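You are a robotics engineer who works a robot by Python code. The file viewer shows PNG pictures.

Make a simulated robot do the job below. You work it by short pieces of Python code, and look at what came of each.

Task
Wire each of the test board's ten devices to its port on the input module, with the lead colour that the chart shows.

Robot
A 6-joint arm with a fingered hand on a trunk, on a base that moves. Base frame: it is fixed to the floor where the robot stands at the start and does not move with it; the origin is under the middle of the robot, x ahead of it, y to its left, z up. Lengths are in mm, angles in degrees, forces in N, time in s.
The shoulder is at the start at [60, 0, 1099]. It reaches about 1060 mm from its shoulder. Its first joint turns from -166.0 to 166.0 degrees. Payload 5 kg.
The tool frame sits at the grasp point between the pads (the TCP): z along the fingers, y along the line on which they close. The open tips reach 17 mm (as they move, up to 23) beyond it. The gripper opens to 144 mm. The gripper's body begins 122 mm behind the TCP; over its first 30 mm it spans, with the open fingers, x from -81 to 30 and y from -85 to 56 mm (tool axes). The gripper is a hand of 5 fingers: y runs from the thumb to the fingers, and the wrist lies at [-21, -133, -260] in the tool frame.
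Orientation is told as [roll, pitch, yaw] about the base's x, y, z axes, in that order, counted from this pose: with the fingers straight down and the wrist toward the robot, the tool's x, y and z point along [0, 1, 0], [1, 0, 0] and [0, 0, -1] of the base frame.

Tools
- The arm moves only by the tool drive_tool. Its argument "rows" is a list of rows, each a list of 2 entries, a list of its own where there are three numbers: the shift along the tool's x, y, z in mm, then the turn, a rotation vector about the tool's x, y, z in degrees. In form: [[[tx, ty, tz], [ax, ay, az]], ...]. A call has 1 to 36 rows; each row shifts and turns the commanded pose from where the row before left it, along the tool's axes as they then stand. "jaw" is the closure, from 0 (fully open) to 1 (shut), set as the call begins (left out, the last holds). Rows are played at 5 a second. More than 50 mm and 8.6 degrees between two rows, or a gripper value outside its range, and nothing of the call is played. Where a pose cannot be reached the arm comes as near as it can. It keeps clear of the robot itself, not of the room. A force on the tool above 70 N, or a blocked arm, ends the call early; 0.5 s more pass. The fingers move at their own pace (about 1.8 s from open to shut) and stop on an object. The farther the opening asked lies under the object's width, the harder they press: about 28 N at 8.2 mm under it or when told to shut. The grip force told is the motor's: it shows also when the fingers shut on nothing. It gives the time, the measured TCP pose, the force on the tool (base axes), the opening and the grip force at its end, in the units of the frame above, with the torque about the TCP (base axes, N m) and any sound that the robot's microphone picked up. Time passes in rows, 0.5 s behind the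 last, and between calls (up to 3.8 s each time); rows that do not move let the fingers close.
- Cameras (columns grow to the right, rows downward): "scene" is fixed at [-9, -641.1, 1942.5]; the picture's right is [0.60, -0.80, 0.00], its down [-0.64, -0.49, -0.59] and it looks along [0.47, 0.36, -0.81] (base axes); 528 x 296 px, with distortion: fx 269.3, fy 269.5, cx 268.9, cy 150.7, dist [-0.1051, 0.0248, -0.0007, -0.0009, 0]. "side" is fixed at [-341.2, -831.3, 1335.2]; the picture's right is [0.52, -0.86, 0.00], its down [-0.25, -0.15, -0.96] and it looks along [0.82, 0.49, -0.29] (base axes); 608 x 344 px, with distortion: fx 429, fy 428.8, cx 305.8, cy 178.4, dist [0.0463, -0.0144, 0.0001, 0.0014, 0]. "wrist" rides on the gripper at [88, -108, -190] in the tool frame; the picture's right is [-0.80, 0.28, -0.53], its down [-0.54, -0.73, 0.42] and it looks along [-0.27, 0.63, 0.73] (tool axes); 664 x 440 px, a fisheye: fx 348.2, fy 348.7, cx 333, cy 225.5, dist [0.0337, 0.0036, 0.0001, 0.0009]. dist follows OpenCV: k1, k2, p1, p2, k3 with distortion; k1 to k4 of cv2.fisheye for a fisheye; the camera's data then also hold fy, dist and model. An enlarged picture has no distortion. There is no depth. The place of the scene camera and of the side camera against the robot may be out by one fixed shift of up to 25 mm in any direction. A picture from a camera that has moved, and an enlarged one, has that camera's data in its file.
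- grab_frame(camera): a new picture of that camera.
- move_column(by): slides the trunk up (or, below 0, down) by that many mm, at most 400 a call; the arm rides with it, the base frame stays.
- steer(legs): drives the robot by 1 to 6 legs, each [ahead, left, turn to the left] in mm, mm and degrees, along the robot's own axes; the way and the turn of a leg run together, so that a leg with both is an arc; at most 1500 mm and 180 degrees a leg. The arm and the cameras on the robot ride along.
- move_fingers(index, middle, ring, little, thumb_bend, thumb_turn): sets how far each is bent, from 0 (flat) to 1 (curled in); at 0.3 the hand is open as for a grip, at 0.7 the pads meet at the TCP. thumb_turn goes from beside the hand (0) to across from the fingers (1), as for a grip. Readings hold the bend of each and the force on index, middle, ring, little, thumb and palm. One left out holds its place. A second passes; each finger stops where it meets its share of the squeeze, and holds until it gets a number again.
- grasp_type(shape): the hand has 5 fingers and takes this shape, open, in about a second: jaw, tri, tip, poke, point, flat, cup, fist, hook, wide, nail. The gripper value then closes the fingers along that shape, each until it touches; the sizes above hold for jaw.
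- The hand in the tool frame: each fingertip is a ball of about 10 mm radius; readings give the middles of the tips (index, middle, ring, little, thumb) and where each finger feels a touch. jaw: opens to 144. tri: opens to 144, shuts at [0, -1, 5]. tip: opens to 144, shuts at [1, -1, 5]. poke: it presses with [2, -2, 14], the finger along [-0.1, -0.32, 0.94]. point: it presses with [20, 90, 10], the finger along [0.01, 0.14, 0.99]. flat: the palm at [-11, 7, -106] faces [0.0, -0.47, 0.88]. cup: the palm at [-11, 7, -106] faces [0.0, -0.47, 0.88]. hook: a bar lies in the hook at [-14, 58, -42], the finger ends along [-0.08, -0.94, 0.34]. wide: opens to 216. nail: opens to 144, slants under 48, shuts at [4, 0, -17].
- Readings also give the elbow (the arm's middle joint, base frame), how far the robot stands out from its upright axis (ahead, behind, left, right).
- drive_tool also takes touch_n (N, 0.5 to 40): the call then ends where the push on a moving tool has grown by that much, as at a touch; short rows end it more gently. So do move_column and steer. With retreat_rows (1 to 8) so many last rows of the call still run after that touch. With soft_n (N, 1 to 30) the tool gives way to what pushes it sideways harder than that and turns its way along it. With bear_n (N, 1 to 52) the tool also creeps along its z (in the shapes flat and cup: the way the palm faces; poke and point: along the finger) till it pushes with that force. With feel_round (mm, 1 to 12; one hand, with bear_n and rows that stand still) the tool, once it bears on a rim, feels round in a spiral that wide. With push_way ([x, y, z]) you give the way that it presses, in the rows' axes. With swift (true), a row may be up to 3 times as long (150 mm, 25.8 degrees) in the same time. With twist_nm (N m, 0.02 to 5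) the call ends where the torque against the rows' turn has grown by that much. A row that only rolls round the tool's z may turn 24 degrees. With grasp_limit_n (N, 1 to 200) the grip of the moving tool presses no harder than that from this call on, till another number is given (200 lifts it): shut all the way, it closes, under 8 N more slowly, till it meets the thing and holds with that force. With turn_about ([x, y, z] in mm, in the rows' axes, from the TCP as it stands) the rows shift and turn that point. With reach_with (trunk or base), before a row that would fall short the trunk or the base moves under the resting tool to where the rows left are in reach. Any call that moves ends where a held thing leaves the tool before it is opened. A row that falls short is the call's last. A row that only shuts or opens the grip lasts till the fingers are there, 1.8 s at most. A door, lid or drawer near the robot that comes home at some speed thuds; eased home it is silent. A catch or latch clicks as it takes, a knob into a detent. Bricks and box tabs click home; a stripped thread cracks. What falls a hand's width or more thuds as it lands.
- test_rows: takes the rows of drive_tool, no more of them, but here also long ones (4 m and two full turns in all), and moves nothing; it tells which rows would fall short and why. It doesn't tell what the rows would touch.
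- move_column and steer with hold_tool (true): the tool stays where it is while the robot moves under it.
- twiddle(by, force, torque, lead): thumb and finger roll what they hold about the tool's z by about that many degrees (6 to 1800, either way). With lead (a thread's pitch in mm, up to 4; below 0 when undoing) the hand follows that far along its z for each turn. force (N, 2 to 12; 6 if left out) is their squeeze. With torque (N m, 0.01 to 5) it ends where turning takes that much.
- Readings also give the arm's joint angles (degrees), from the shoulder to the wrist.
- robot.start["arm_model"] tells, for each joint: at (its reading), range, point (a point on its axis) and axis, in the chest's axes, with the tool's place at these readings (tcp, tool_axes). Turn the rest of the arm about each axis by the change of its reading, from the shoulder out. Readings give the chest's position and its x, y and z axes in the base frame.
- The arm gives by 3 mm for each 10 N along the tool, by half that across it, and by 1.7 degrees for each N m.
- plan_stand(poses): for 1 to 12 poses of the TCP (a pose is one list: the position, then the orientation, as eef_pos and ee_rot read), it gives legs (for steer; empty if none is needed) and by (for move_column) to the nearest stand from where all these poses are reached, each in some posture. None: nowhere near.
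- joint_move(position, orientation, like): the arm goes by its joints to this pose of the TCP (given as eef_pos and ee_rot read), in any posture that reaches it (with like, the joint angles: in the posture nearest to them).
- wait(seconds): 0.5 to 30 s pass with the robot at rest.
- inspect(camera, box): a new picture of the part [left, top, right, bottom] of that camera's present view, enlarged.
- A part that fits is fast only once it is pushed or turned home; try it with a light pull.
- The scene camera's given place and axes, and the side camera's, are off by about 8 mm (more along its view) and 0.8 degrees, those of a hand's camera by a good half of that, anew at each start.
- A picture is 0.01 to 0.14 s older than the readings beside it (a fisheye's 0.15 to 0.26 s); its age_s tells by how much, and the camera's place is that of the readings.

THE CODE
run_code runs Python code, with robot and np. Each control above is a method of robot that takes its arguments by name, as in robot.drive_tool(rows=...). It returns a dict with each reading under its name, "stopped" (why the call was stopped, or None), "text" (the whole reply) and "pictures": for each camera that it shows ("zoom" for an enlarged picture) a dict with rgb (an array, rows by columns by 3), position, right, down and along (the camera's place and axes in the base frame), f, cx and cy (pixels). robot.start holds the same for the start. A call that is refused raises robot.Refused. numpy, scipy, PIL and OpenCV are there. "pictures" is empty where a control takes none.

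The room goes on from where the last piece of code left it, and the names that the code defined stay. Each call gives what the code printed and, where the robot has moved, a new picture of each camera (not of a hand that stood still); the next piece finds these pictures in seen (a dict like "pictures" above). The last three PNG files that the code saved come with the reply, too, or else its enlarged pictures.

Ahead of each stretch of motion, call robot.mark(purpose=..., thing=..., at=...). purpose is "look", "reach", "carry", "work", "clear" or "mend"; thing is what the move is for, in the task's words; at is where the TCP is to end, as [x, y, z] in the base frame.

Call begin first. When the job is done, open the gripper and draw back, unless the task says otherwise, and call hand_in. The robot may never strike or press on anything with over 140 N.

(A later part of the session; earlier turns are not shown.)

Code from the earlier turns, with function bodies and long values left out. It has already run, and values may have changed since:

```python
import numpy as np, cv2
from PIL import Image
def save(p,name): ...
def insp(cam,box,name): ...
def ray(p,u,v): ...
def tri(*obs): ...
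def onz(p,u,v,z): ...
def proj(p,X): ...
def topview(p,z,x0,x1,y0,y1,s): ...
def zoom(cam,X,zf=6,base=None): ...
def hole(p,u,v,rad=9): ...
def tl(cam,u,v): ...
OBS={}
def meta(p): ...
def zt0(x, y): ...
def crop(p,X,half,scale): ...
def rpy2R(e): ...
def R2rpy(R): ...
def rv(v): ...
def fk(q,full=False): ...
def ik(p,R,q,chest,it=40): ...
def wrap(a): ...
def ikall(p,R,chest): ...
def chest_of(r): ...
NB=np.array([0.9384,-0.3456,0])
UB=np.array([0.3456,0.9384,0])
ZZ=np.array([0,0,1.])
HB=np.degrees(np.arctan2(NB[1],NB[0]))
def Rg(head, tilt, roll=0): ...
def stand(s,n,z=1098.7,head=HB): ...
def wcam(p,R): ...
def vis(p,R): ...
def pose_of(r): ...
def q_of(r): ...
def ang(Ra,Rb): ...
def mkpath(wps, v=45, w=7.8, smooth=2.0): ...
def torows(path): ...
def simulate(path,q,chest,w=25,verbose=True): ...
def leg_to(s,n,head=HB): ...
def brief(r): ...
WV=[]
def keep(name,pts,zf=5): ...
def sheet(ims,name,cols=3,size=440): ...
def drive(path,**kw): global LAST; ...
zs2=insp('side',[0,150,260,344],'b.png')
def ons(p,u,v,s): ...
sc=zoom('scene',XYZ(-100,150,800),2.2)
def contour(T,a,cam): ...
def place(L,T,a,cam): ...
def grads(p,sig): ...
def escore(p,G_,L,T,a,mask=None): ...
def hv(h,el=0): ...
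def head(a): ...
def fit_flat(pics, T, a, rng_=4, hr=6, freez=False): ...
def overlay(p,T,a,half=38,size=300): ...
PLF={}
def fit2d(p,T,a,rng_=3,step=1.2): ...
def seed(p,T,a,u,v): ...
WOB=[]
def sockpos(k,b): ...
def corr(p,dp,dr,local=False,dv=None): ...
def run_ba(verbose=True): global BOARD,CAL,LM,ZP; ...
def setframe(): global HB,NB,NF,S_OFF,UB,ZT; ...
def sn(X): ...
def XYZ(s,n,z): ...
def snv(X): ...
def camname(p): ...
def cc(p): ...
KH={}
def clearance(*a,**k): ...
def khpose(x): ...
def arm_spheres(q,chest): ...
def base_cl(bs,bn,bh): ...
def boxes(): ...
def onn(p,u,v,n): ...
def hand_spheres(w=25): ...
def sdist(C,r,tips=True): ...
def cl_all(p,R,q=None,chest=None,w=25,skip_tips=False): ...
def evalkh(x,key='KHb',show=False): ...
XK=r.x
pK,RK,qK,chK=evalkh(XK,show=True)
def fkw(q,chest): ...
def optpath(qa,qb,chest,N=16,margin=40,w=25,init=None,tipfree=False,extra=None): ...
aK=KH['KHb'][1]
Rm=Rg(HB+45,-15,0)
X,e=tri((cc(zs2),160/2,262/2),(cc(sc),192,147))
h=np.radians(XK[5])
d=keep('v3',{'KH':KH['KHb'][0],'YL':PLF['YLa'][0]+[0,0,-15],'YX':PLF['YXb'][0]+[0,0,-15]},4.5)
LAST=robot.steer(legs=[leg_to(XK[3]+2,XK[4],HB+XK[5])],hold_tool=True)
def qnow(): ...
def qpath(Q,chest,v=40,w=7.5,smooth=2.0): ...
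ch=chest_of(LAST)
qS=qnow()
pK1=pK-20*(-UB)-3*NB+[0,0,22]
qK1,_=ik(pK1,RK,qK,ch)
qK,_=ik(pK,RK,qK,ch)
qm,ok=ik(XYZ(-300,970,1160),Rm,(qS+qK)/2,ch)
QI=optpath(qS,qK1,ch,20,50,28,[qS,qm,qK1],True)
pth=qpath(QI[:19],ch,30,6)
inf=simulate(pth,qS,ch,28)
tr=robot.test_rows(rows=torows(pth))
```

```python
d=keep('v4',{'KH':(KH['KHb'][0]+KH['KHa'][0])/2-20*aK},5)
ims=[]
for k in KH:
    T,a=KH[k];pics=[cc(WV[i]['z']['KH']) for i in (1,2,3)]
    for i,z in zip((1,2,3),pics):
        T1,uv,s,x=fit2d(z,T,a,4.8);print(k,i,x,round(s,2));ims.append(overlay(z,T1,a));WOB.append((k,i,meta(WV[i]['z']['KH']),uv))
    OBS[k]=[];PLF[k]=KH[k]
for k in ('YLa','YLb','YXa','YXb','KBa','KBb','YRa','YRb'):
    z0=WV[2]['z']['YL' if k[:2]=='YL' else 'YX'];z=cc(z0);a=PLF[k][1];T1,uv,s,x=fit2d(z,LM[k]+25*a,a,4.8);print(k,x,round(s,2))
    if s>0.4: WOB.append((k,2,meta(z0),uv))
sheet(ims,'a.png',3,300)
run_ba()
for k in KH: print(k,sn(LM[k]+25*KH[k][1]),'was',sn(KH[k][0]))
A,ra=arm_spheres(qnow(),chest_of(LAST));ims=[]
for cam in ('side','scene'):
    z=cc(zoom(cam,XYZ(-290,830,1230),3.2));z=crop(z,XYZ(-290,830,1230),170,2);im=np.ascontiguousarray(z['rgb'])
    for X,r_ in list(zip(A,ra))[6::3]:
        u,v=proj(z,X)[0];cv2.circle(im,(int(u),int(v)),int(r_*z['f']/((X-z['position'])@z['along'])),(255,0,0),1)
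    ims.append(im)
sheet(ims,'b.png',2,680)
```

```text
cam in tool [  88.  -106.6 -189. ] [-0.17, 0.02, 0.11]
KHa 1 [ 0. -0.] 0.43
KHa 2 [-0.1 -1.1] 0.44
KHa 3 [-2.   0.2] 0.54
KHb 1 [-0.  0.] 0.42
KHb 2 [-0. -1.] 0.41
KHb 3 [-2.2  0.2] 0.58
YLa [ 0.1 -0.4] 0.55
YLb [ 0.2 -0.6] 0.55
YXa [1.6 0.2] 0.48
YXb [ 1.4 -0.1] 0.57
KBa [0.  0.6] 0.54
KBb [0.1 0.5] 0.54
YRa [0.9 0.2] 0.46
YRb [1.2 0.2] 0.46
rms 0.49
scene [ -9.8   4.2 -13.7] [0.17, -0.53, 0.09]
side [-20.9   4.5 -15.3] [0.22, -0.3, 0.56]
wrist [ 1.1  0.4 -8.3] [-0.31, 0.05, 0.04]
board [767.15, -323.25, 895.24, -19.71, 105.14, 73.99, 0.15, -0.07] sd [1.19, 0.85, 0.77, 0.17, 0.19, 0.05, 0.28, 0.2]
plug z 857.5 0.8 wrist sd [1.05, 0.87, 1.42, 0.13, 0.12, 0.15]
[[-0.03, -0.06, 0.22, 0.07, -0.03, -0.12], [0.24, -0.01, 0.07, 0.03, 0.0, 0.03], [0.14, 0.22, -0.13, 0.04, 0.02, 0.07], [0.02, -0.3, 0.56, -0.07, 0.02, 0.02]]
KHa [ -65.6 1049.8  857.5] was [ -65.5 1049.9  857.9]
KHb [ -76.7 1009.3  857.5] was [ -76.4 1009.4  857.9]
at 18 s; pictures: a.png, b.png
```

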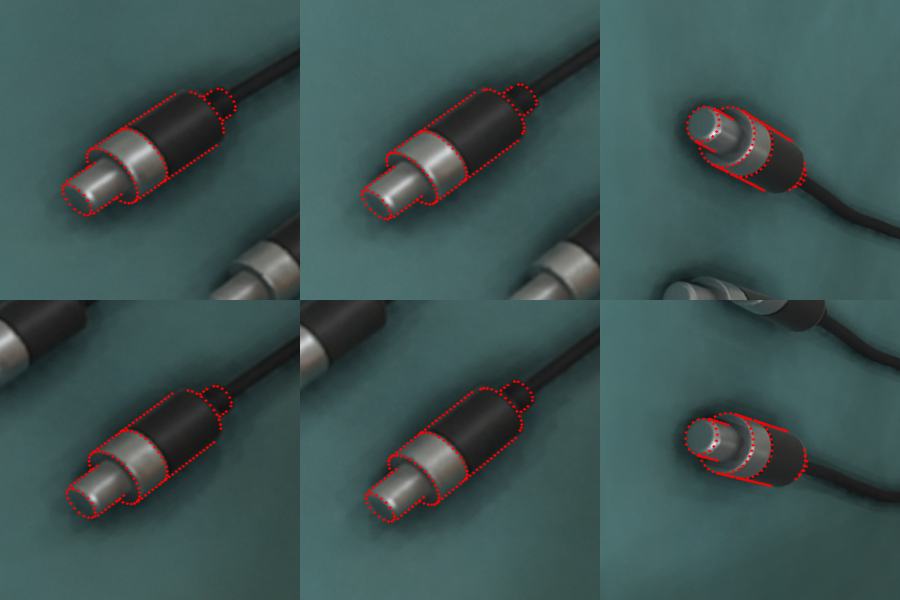

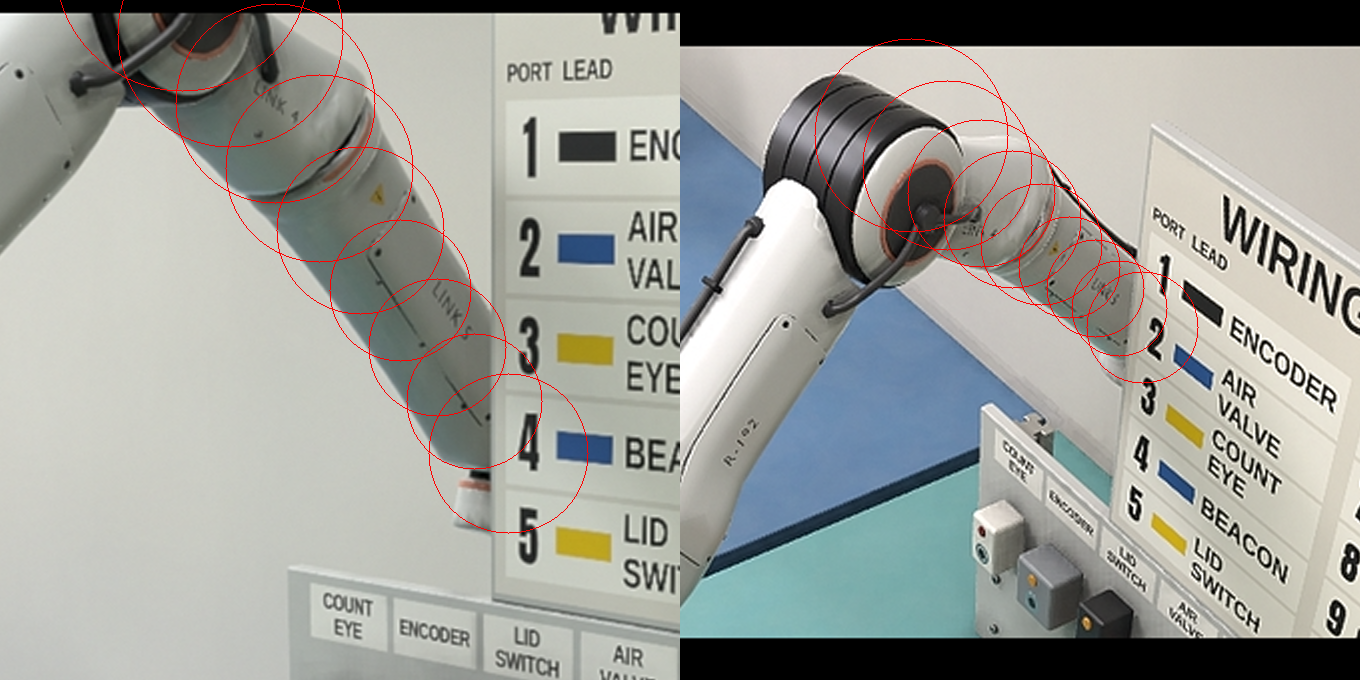

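```python
setframe()
T=LM['KHb']+25*aK;Gp=T-22*aK+[0,0,2.5];pK=Gp-RK@[0.2,-0.5,5.3]
ch=chest_of(LAST);p,R=pose_of(LAST)
pA=pK+9*UB-2*NB+[0,0,26];pB=pK+[0,0,5]
qm=QI[19];pm_,Rm_=fkw(qm,ch)
pth=mkpath([(p,R),(pm_+[0,0,4]-4*UB,Rm_),(pA,RK,14),(pB,RK,7)],20,4,1.5);inf=simulate(pth,qnow(),ch,28)
print([round(clearance(a,b,q,ch,28,True)[0]) for (a,b),q in zip(pth,inf['Q'])])
drive(pth,touch_n=6)
print(LAST['fingertips'])
z=zoom('wrist',Gp,4,LAST['pictures']['wrist']);save(z,'a.png')
```

```text
rows 10 ik True q end [ 25.5  56.6  86.8 -97.2  79.8  47.7] limit margin 59 (J3) min|J5| 80 max step 2 clear 18 chart #48
[46, 43, 37, 32, 28, 24, 22, 21, 20, 19, 18]
t 22.3 stopped None | sn [ -58.9 1007.2  869. ] rpy [-56.7, 1.0, -52.0] | F [-0.7, 0.8, 4.0] M [-0.1, -0.09, 0.0] | w 28.0 grip 0.1 ff [3.7, 0.0, 0.0, 0.1, 0.0, 0.1] | q [ 25.6  56.9  86.2 -97.3  80.3  47.5]
   err [0.2 0.8 0.9] 0.59
[[0.3, 22.9, 4.7], [-11.4, -5.1, -67.3], [-35.0, -10.3, -78.4], [-50.9, -11.8, -88.0], [-0.3, -25.0, 4.5]]
Traceback (most recent call last):
  File "code40", line 11, in <module>
    z=zoom('wrist',Gp,4,LAST['pictures']['wrist']);save(z,'a.png')
                        ~~~~~~~~~~~~~~~~^^^^^^^^^
KeyError: 'wrist'
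at 22 s; pictures: scene, wrist, side
```

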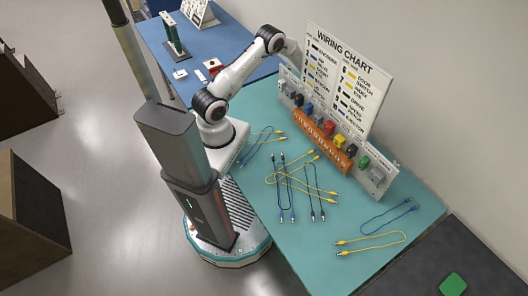

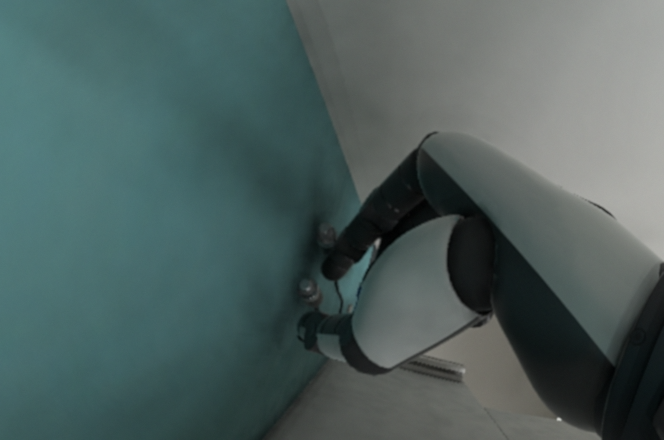

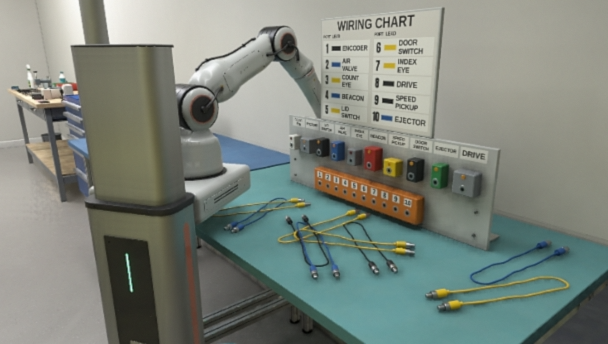

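```python
print(LAST['text'])
def wz(X,zf=5):
    return zoom('wrist',X,zf,robot.grab_frame(camera='wrist')['pictures']['wrist'])
def bright(im,g=0.6): return (np.clip((im/max(np.percentile(im,99.5),1))**g,0,1)*255).astype(np.uint8)
z=wz(Gp,5);c=cc(z);im=np.ascontiguousarray(bright(z['rgb']))
for k in KH:
    T=LM[k]+25*KH[k][1];P,_=place(contour(T,KH[k][1],c['position']),T,KH[k][1],c['position'])
    for u,v in proj(c,P)[::2]: cv2.circle(im,(int(u),int(v)),1,(255,0,0),-1)
Image.fromarray(cv2.resize(im,None,fx=1.5,fy=1.5)).save('a.png')
p,R=pose_of(LAST);print(snv(np.array(LAST['fingertips'])@R.T+p))
```

```text
time_s: 22.3
eef_pos: [952.7, -327.1, 869.0]
ee_rot: [-56.7, 1.0, -52.0]
force: [-0.7, 0.8, 4.0]
moment: [-0.1, -0.09, 0.0]
width: 28.0
grip_force: 0.1
shape: tip
bend: [0.62, 0.93, 0.95, 0.96, 0.62, 1.0]
finger forces: [3.7, 0.0, 0.0, 0.1, 0.0, 0.1]
fingertips: [[0.3, 22.9, 4.7], [-11.4, -5.1, -67.3], [-35.0, -10.3, -78.4], [-50.9, -11.8, -88.0], [-0.3, -25.0, 4.5]]
touch: [[8.2, 34.5, -3.0], -, -, -, -]
joint angles: [25.6, 56.9, 0.0, 86.2, -97.3, 80.3, 47.5]
elbow: [762.3, -41.1, 1340.4]
joints allow a turn about the tool's z of: [70.0, -120.0]
trunk travel left (down, up): [-587.0, 3.0]
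robot x, y, heading: [394.3, 14.5, 13.5]
stands out: [658.0, 319.0, 319.0, 511.0]
chest position: [395.1, 11.5, 1178.0]
chest axes: [[0.9721, 0.2346, -0.0012], [-0.2346, 0.9721, 0.0005], [0.0013, -0.0002, 1.0]]
[[ -43.6 1024.5  865.8]
 [-103.5 1030.3  915.6]
 [-102.9 1024.3  941.5]
 [-103.  1022.9  960. ]
 [ -69.   983.9  867.2]]
at 22 s; pictures: a.png
```

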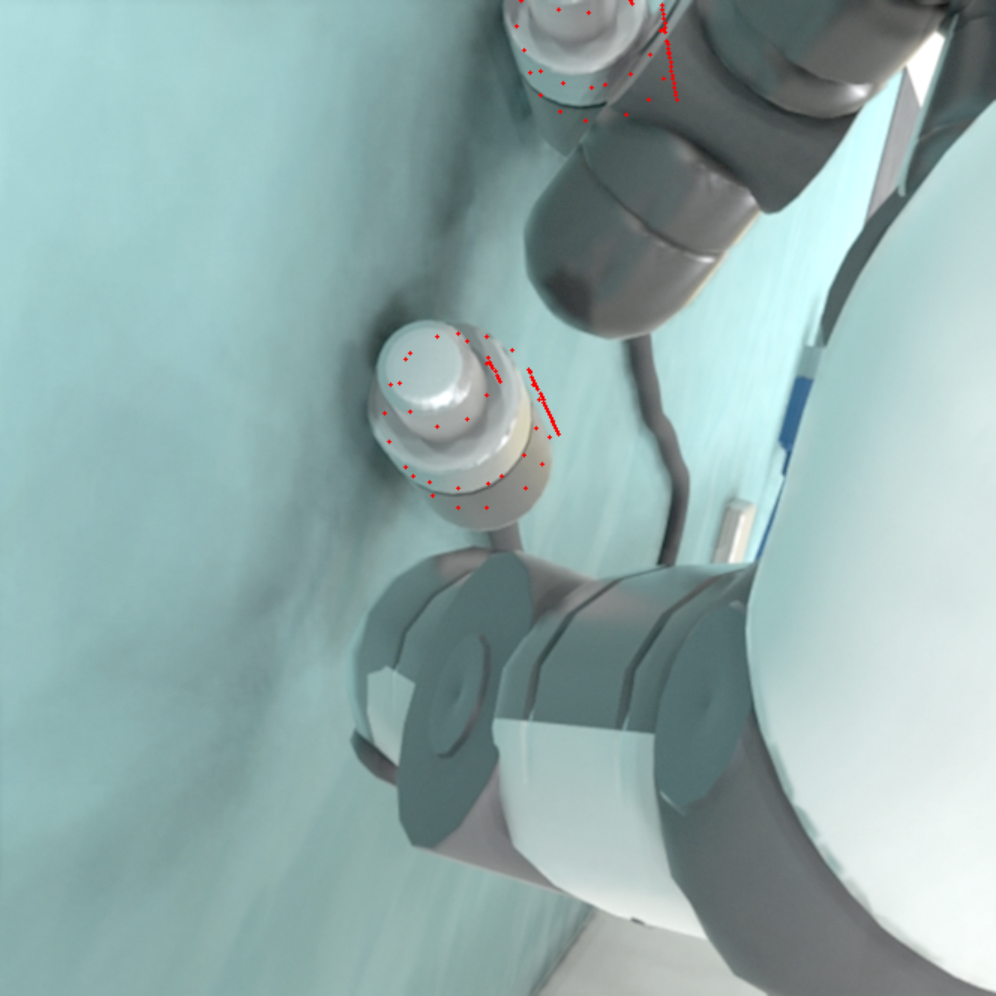

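```python
def rel(steps,**kw):
    # small world-frame shifts, one per row
    global LAST
    p,R=pose_of(LAST)
    LAST=robot.drive_tool(rows=[[(R.T@np.array(s,float)).round(3).tolist(),[0,0,0]] for s in steps],**kw);brief(LAST)
    if 'touch' in LAST: print('   touch',LAST['touch'])
    return LAST
rel([-1.2*NB,-1.0*NB-0.3*ZZ,-1.0*ZZ,-1.2*ZZ,-1.2*ZZ,-1.0*ZZ],jaw=0.845,touch_n=4)
p,R=pose_of(LAST);print(snv(np.array(LAST['fingertips'])@R.T+p)[[0,4]])
z=wz(Gp,5);Image.fromarray(bright(z['rgb'])).save('a.png')
```

```text
t 23.7 stopped stopped in row 4: the force on the tool changed by as much as was asked; the commanded pose now lies on the row's line, as far along as the tool got | sn [ -58.1 1005.5  869. ] rpy [-56.7, 1.5, -51.9] | F [0.2, 0.0, 0.1] M [-0.02, -0.01, 0.01] | w 18.6 grip 4.7 ff [0.5, 0.0, 0.1, 0.0, 0.2, 0.0] | q [ 25.7  56.6  86.7 -97.1  80.   47.4]
   touch [[5.2, 7.1, 7.4], None, None, None, None]
[[ -47.3 1015.   865.4]
 [ -65.1  991.2  867.2]]
at 24 s; pictures: scene, wrist, side, a.png
```

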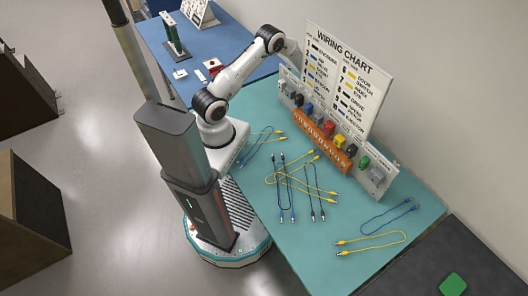

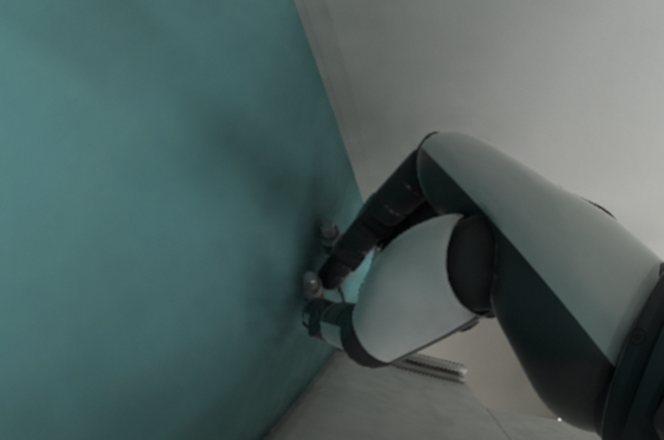

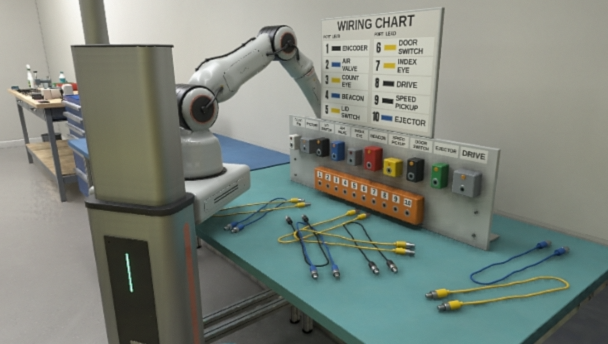

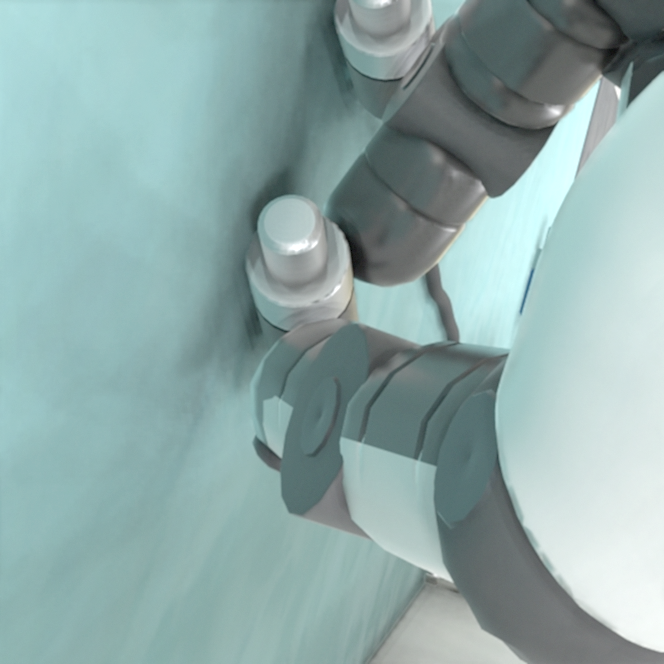

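```python
print(LAST['fingertips'],LAST['bend'])
LAST=robot.wait(seconds=0.5);brief(LAST);print(LAST['fingertips'],LAST['bend'],LAST.get('touch'))
z=wz(Gp,5);Image.fromarray(bright(z['rgb'])).save('a.png')
```

```text
[[0.5, 13.9, 5.2], [-11.5, -4.8, -81.0], [-36.3, -9.0, -90.4], [-52.3, -8.9, -98.3], [0.9, -15.8, 2.6]] [0.68, 1.0, 1.0, 1.0, 0.65, 1.0]
t 24.2 stopped None | sn [ -58.2 1005.4  869.1] rpy [-56.6, 1.6, -51.9] | F [-1.8, 0.0, -0.2] M [0.0, 0.03, 0.02] | w 15.6 grip 1.1 ff [0.0, 0.1, 0.1, 0.1, 0.1, 0.0] | q [ 25.7  56.6  86.7 -97.1  80.   47.3]
[[1.4, 14.8, 4.8], [-10.9, -4.1, -77.7], [-34.4, -8.5, -88.2], [-51.6, -9.8, -95.4], [0.3, -17.2, 3.6]] [0.67, 0.98, 1.0, 1.0, 0.67, 1.0] None
at 24 s; pictures: scene, wrist, side, a.png
```

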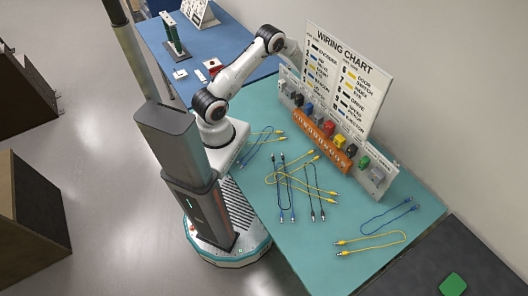

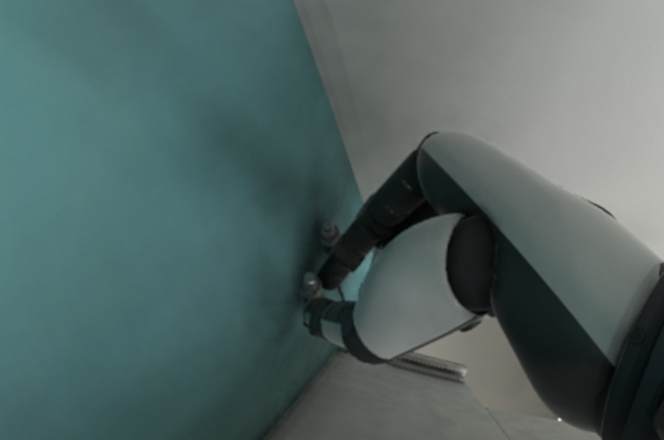

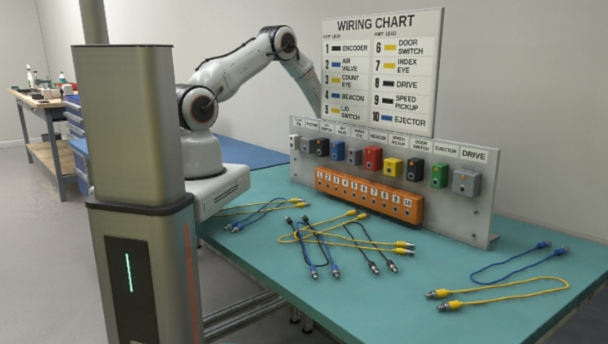

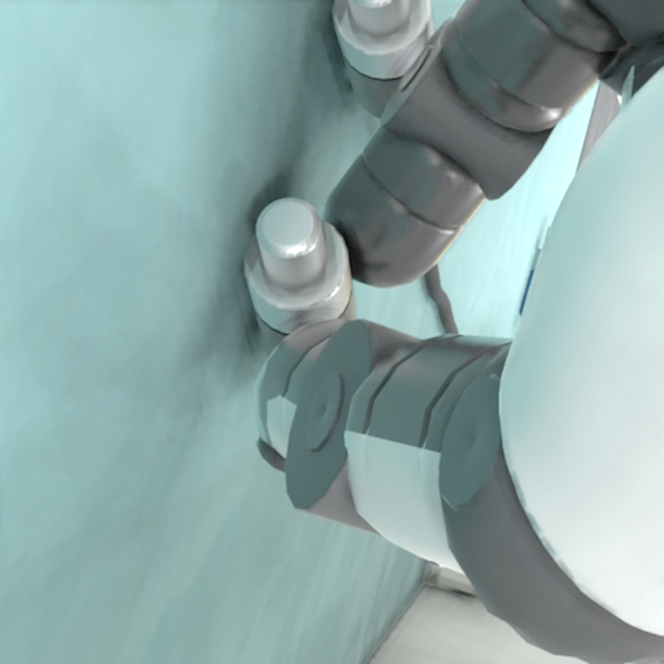

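```python
rel([0*ZZ,0*ZZ,0*ZZ],jaw=0.835);print(LAST['fingertips'],LAST['bend'])
if LAST['width']>20 and max(LAST['finger forces'])<1.5:
    rel([-1.2*ZZ]*4,touch_n=3)
p,R=pose_of(LAST);print(snv(np.array(LAST['fingertips'])@R.T+p)[[0,4]],LAST['fingertips'])
z=wz(Gp,5);Image.fromarray(bright(z['rgb'])).save('a.png')
```

```text
t 25.1 stopped None | sn [ -58.2 1005.5  869.1] rpy [-56.7, 1.6, -52.0] | F [-1.0, 0.1, -0.4] M [0.0, 0.0, -0.02] | w 22.5 grip 0.0 ff [0.0, 0.0, 0.0, 0.1, 0.1, 0.1] | q [ 25.7  56.6  86.7 -97.1  80.   47.4]
[[0.4, 22.8, 6.2], [-12.1, -5.7, -68.1], [-34.7, -10.5, -79.2], [-51.4, -11.1, -88.1], [-0.1, -23.1, 5.0]] [0.62, 0.93, 0.95, 0.97, 0.64, 1.0]
t 26.2 stopped stopped in row 3: the force on the tool changed by as much as was asked; the commanded pose now lies on the row's line, as far along as the tool got | sn [ -59.  1004.9  868.4] rpy [-56.7, 1.4, -51.9] | F [-0.1, 0.4, 1.5] M [-0.02, -0.06, -0.01] | w 25.5 grip 0.1 ff [2.1, 0.0, 0.0, 0.1, 0.0, 0.0] | q [ 25.7  56.7  86.7 -97.2  80.   47.6]
   touch [[5.7, 39.1, -18.9], None, None, None, None]
[[ -44.5 1020.5  865.4]
 [ -67.7  983.   866.3]] [[-0.1, 21.0, 4.6], [-11.8, -5.2, -67.5], [-34.5, -10.6, -78.8], [-51.0, -11.1, -87.5], [-0.1, -23.1, 5.0]]
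at 26 s; pictures: scene, wrist, side, a.png
```

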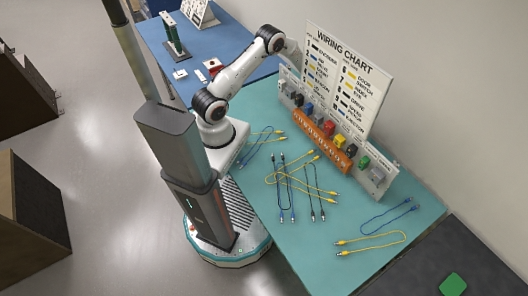

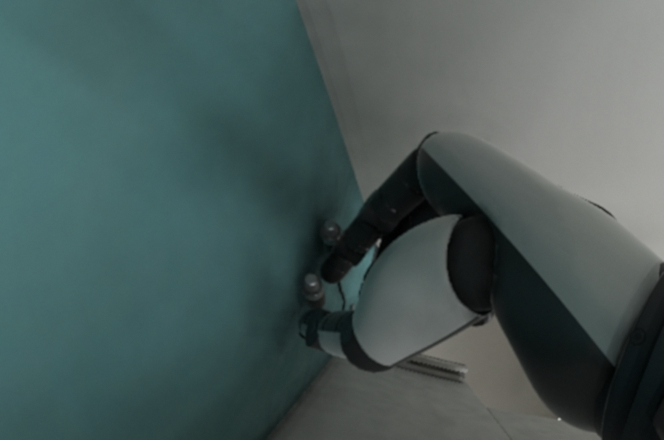

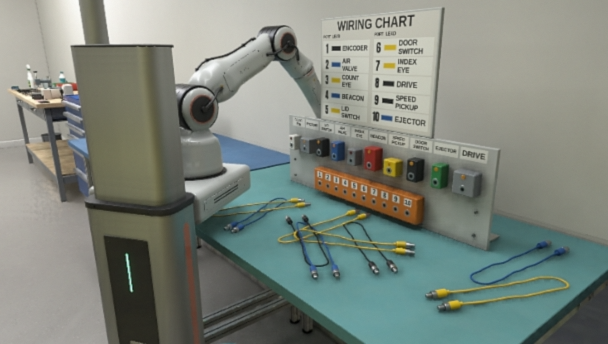

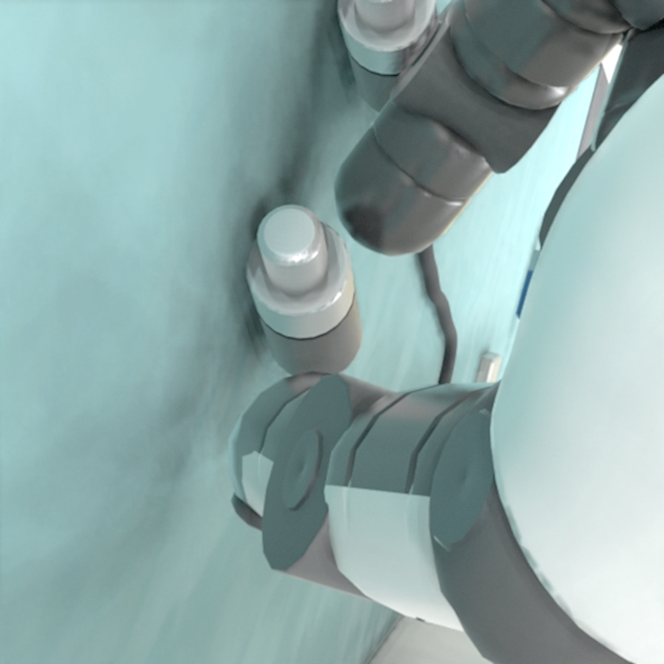

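```python
p,R=pose_of(LAST);print('touch',sn(p+R@np.array(LAST['touch'][0])),'index tip',sn(p+R@np.array(LAST['fingertips'][0])))
z=wz(p+R@[8,35,-5],6);c=cc(z);ims=[bright(z['rgb'])]
for k in KH:
    T,a=LM[k]+25*KH[k][1],KH[k][1];print(k,sn(T),sn(T-22*a),'in tool',R.T@(T-p),R.T@(T-22*a-p),R.T@(T-44*a-p))
im=np.ascontiguousarray(ims[0]);u,v=proj(c,p+R@np.array(LAST['touch'][0]))[0];cv2.circle(im,(int(u),int(v)),5,(255,0,0),1)
Image.fromarray(cv2.resize(im,None,fx=1.4,fy=1.4)).save('a.png')
```

```text
touch [ -54.1 1048.1  873.1] index tip [ -44.5 1020.5  865.4]
KHa [ -66.  1049.8  857.5] [ -44.8 1044.1  857.5] in tool [ 24.8  34.5 -19.5] [13.1 41.  -2. ] [ 1.5 47.5 15.5]
KHb [ -77.  1009.3  857.5] [ -55.8 1003.6  857.5] in tool [18.9 -5.7 -8.7] [7.2 0.9 8.8] [-4.4  7.4 26.2]
at 26 s; pictures: a.png
```

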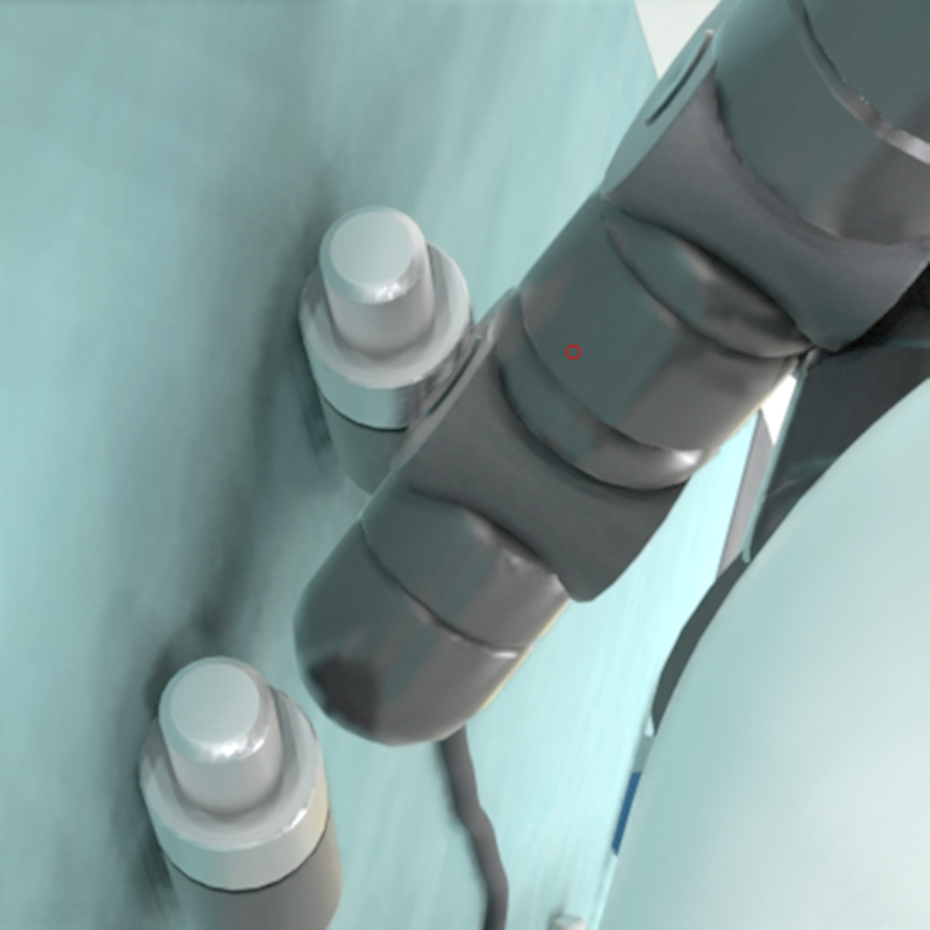

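```python
p,R=pose_of(LAST);W=p+R@[-21,-133,-260]
def sw(deg,dz): M=rv([0,0,deg]);return (W+M@(p-W)+[0,0,dz],M@R)
pth=[sw(0,0),sw(-0.5,0.3),sw(-1.0,0),sw(-1.5,-0.8),sw(-1.8,-1.9),sw(-1.8,-3.0),sw(-1.8,-4.0),sw(-1.8,-4.8)]
print(sn(pth[-1][0])-sn(p));simulate(pth,qnow(),chest_of(LAST))
drive(pth,touch_n=6);print(LAST.get('touch'))
p,R=pose_of(LAST);print(snv(np.array(LAST['fingertips'])@R.T+p)[[0,4]],LAST['fingertips'])
z=wz(p,5);Image.fromarray(bright(z['rgb'])).save('a.png')
```

```text
[-0.1 -7.6 -4.8]
rows 7 ik True q end [ 25.5  57.2  86.7 -96.4  81.3  48. ] limit margin 60 (J3) min|J5| 80 max step 0 clear 18 chart #48
t 27.8 stopped None | sn [-59.2 998.6 862.5] rpy [-56.7, 1.4, -53.3] | F [-1.1, 0.1, 1.3] M [-0.05, 0.0, 0.01] | w 23.7 grip 0.2 ff [1.2, 0.0, 0.0, 0.1, 0.0, 0.0] | q [ 25.6  57.1  86.8 -96.6  80.9  48. ]
   err [-0.1  1.4 -1.1] 0.4
[[4.1, 23.3, 16.6], None, None, None, None]
[[ -42.8 1014.9  858.6]
 [ -68.5  977.   860.4]] [[0.3, 22.7, 5.7], [-11.8, -5.2, -67.5], [-34.5, -10.6, -78.8], [-51.0, -11.1, -87.5], [-0.1, -23.1, 5.0]]
at 28 s; pictures: scene, wrist, side, a.png
```

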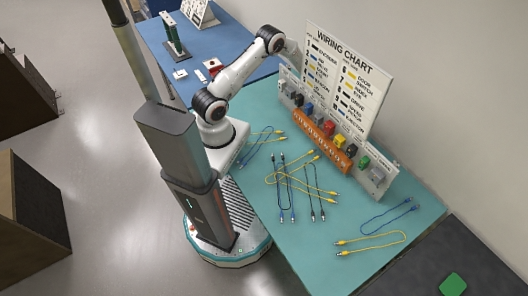

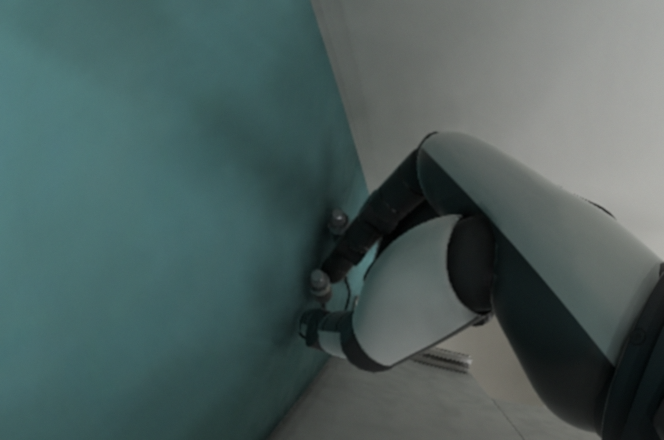

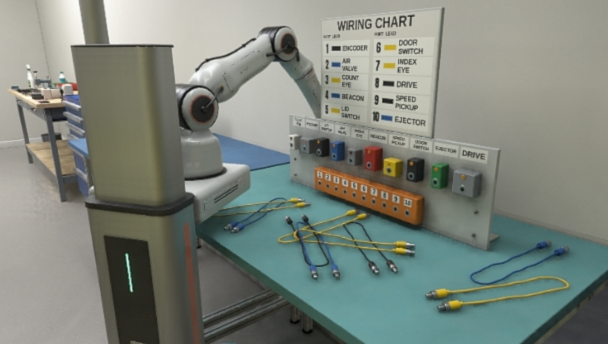

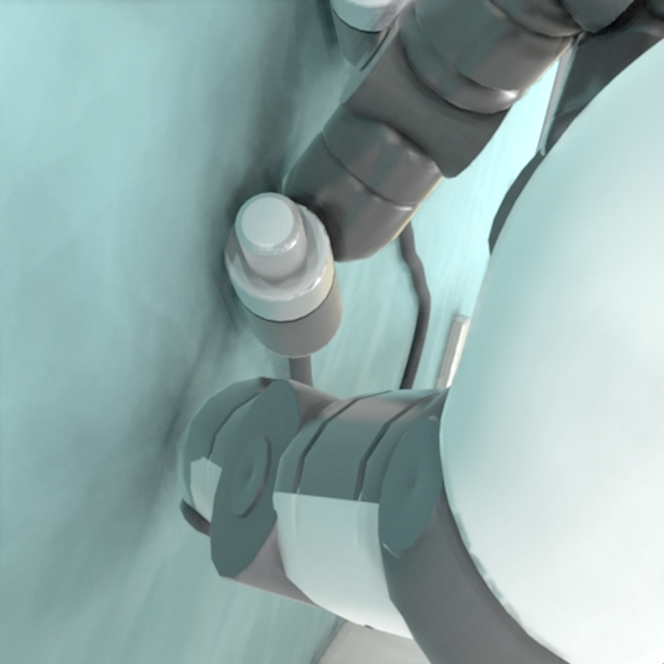

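```python
rel([0.5*ZZ+0.8*NB,0.8*NB,0*ZZ,0*ZZ,0*ZZ,0*ZZ],jaw=1.0,grasp_limit_n=18);print(LAST['fingertips'],LAST['bend'])
p,R=pose_of(LAST);z=wz(p,5);Image.fromarray(bright(z['rgb'])).save('a.png')
```

```text
t 29.5 stopped None | sn [-58.5 999.3 863.7] rpy [-56.7, 1.4, -53.3] | F [-0.5, -1.2, 1.6] M [-0.05, 0.01, 0.02] | w 12.2 grip 16.1 ff [10.2, 0.0, 0.1, 0.0, 9.5, 0.0] | q [ 25.7  57.3  86.3 -96.6  81.1  47.7]
   touch [[1.6, 8.0, 7.8], None, None, None, [3.6, -7.0, 4.0]]
[[1.8, 13.5, 4.5], [-11.9, -5.0, -79.4], [-35.3, -9.2, -89.3], [-52.0, -9.3, -98.2], [-0.4, -16.4, 2.9]] [0.67, 0.99, 1.0, 1.0, 0.67, 1.0]
at 29 s; pictures: scene, wrist, side, a.png
```

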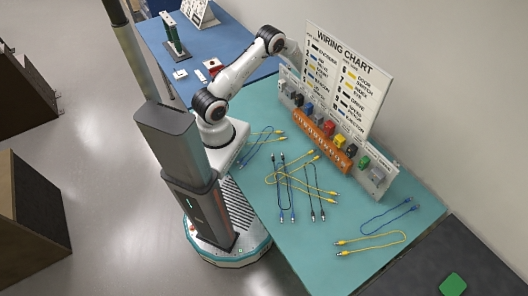

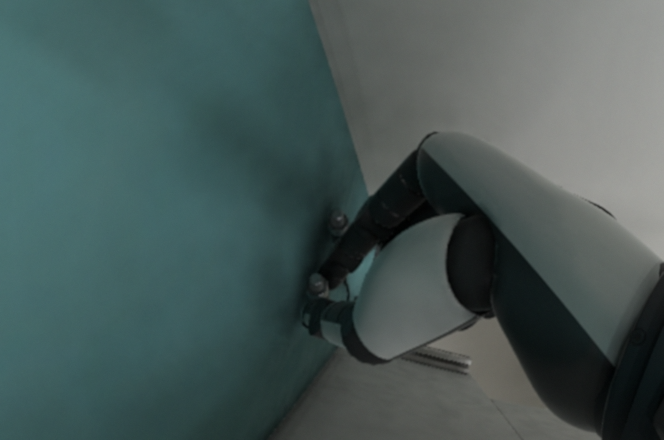

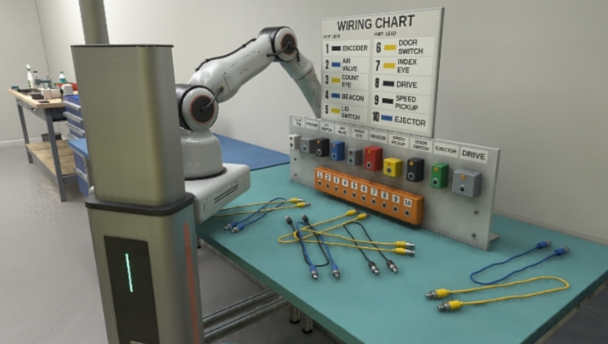

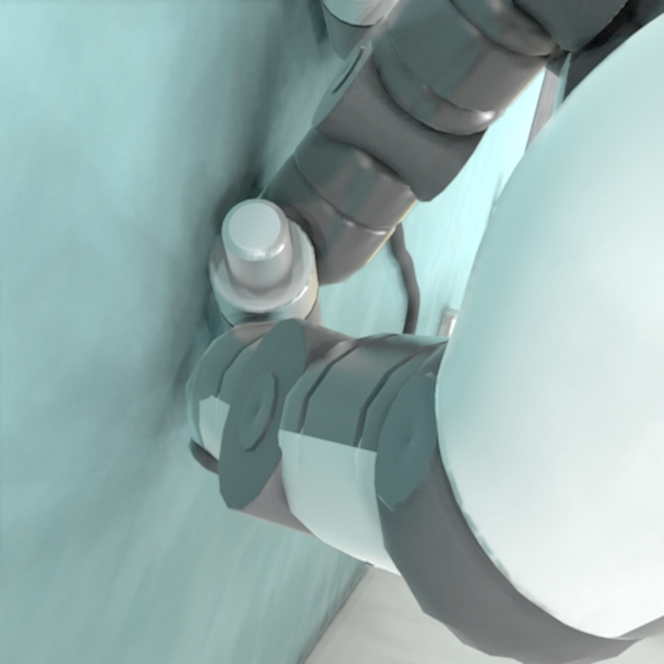

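```python
ch=chest_of(LAST);p,R=pose_of(LAST);q0=qnow()
pT,RT=XYZ(-500,985,1430),Rg(HB+45,15,0);qT,ok=ik(pT,RT,[0,20,50,-60,100,50],ch);print(ok,qT,clearance(pT,RT,qT,ch))
p1=p+9*UB-1*NB+[0,0,26];q1,_=ik(p1,R,q0,ch);print(clearance(p1,R,q1,ch,15,True))
qm2,ok=ik(XYZ(-400,985,1230),Rg(HB+45,-10,0),QI[10],ch);print(ok,qm2)
QO=optpath(QI[14],qT,ch,12,50,15,[QI[14],QI[11],qm2,qT],True)
wps=[(p,R),(p1,R,12),(pm_+[0,0,4]-4*UB,Rm_,18)]+[fkw(q,ch)+(28,) for q in QI[[18,16]]]+[fkw(q,ch) for q in QO]
pth=mkpath(wps,38,6.5,1.5);inf=simulate(pth,q0,ch,15)
for (a,b),q in list(zip(pth,inf['Q']))[::2]: print(sn(a),'%.0f %s %d'%clearance(a,b,q,ch,15,True))
tr=robot.test_rows(rows=torows(pth));print(tr['text'])
```

```text
True [ -3.9  16.5  54.5 -69.1 107.8  47.2] (96.87853263164641, 'wall', 2)
(23.088936839195952, 'postL', 37)
True [  2.6  19.7  76.8 -69.8 101.2  45.3]
rows 25 ik True q end [ -3.9  16.5  54.5 -69.1 107.8  47.2] limit margin 53 (J3) min|J5| 81 max step 4 clear 18 chart #48
[-58.5 999.3 863.7] 18 chart 48
[-63.1 998.8 877.3] 21 chart 48
[-78.  995.  901.3] 28 wall 3
[-103.9  986.3  928.7] 36 wall 3
[-140.2  975.8  968.5] 46 wall 25
[-181.8  970.2 1018.2] 49 wall 25
[-228.6  977.  1074.8] 48 wall 25
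[-273.8  984.2 1130.6] 51 wall 25
[-320.   989.4 1188.7] 63 wall 25
[-364.6  992.2 1246.1] 73 wall 3
[-408.5  992.5 1304.2] 80 wall 3
[-452.6  990.3 1364. ] 89 wall 3
[-492.8  985.9 1419.8] 96 wall 2
every row is in reach
fingertips at the last pose, as now bent (base frame): [[1091.0, 83.0, 1426.0], [1052.0, 85.0, 1504.0], [1027.0, 79.0, 1508.0], [1011.0, 71.0, 1512.0], [1077.0, 109.0, 1428.0]]
at 29 s; pictures: scene, wrist, side
```

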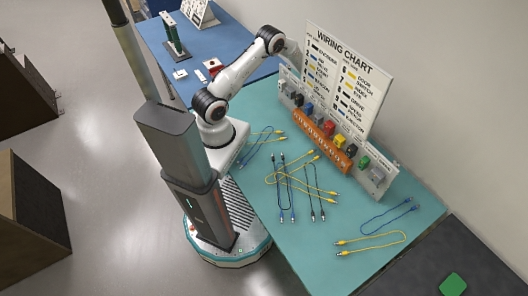

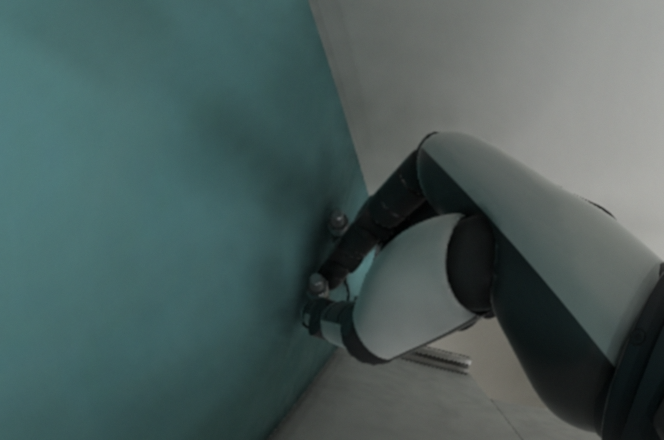

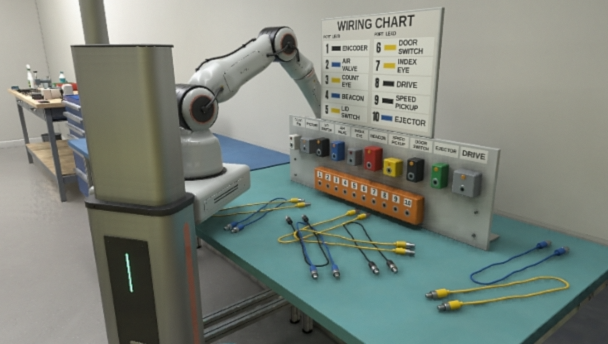

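```python
robot.mark(purpose='carry',thing='black lead from behind the board to the front of the table',at=XYZ(-400,680,866).round().tolist())
pth=mkpath(wps[:6],38,6.5,1.5);simulate(pth,q0,ch,15)
drive(pth);print(LAST['fingertips'],LAST.get('touch'))
p,R=pose_of(LAST);z=wz(p,4);Image.fromarray(bright(z['rgb'])).save('a.png')
```

```text
rows 11 ik True q end [ 16.3  35.4  90.7 -82.4  97.4  55.9] limit margin 56 (J3) min|J5| 81 max step 3 clear 18 chart #48
t 32.3 stopped None | sn [-189.1  969.7 1026.5] rpy [-34.3, -7.5, -76.1] | F [-0.2, -0.5, 1.6] M [0.0, -0.01, 0.01] | w 9.5 grip 8.0 ff [7.6, 0.0, 0.0, 0.1, 7.8, 0.0] | q [ 16.5  35.7  90.  -82.2  97.7  55.2]
   err [-1.2  0.8  1. ] 0.47
[[1.0, 14.1, 5.5], [-12.2, -3.0, -83.1], [-35.5, -5.8, -92.1], [-53.0, -7.8, -99.7], [1.3, -15.2, 3.8]] [[1.7, 7.1, 7.1], None, None, None, [3.1, -6.8, 4.2]]
at 32 s; pictures: scene, wrist, side, a.png
```

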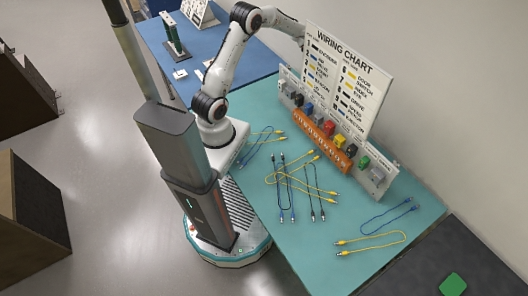

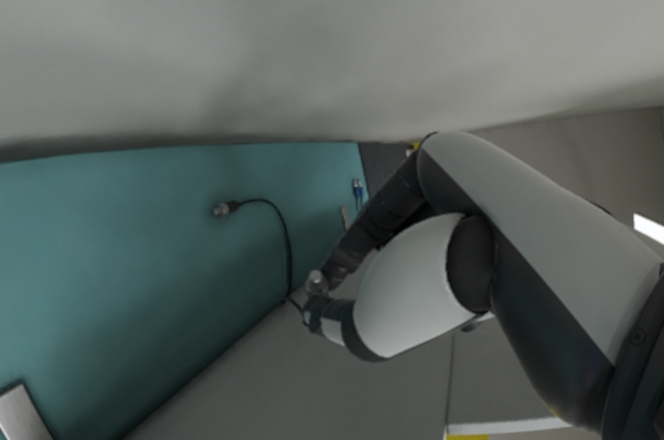

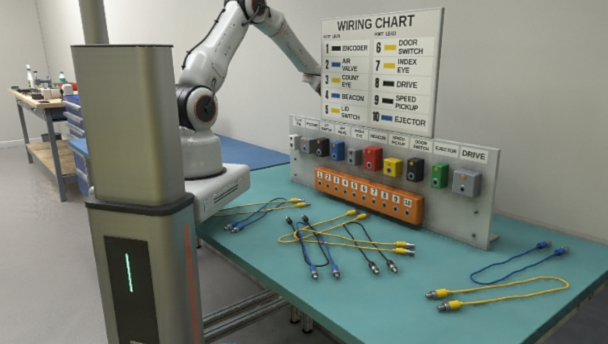

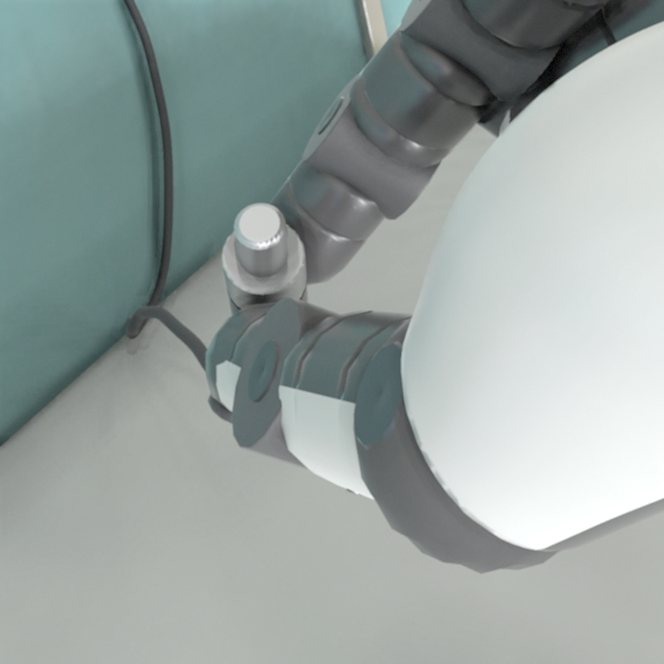

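```python
ch=chest_of(LAST);p,R=pose_of(LAST)
pth=mkpath([(p,R)]+wps[6:],36,6.5,2);simulate(pth,qnow(),ch,15)
drive(pth);print(LAST['fingertips'],LAST.get('touch'))
z=zoom('side',XYZ(-480,985,1150),2.2);z_=zoom('scene',XYZ(-480,985,1100),3);sheet([z['rgb'],z_['rgb']],'a.png',2,760)
```

```text
rows 17 ik True q end [ -3.9  16.5  54.6 -69.1 107.7  47.2] limit margin 53 (J3) min|J5| 98 max step 3 clear 48 wall #25
t 39.4 stopped None | sn [-499.9  984.1 1428.1] rpy [15.0, -0.2, -64.9] | F [-0.1, -0.1, -1.2] M [-0.03, -0.02, 0.01] | w 11.2 grip 8.0 ff [6.3, 0.0, 0.1, 0.0, 6.2, 0.0] | q [ -3.8  16.2  55.3 -69.  107.2  47.7]
   err [ 0.1 -0.9 -1.9] 0.28
[[1.0, 14.1, 5.5], [-12.2, -3.0, -83.1], [-35.5, -5.8, -92.1], [-53.0, -7.8, -99.7], [1.3, -15.2, 3.8]] [[1.3, 6.8, 7.8], None, None, None, [2.7, -6.4, 5.5]]
at 39 s; pictures: scene, wrist, side, a.png
```

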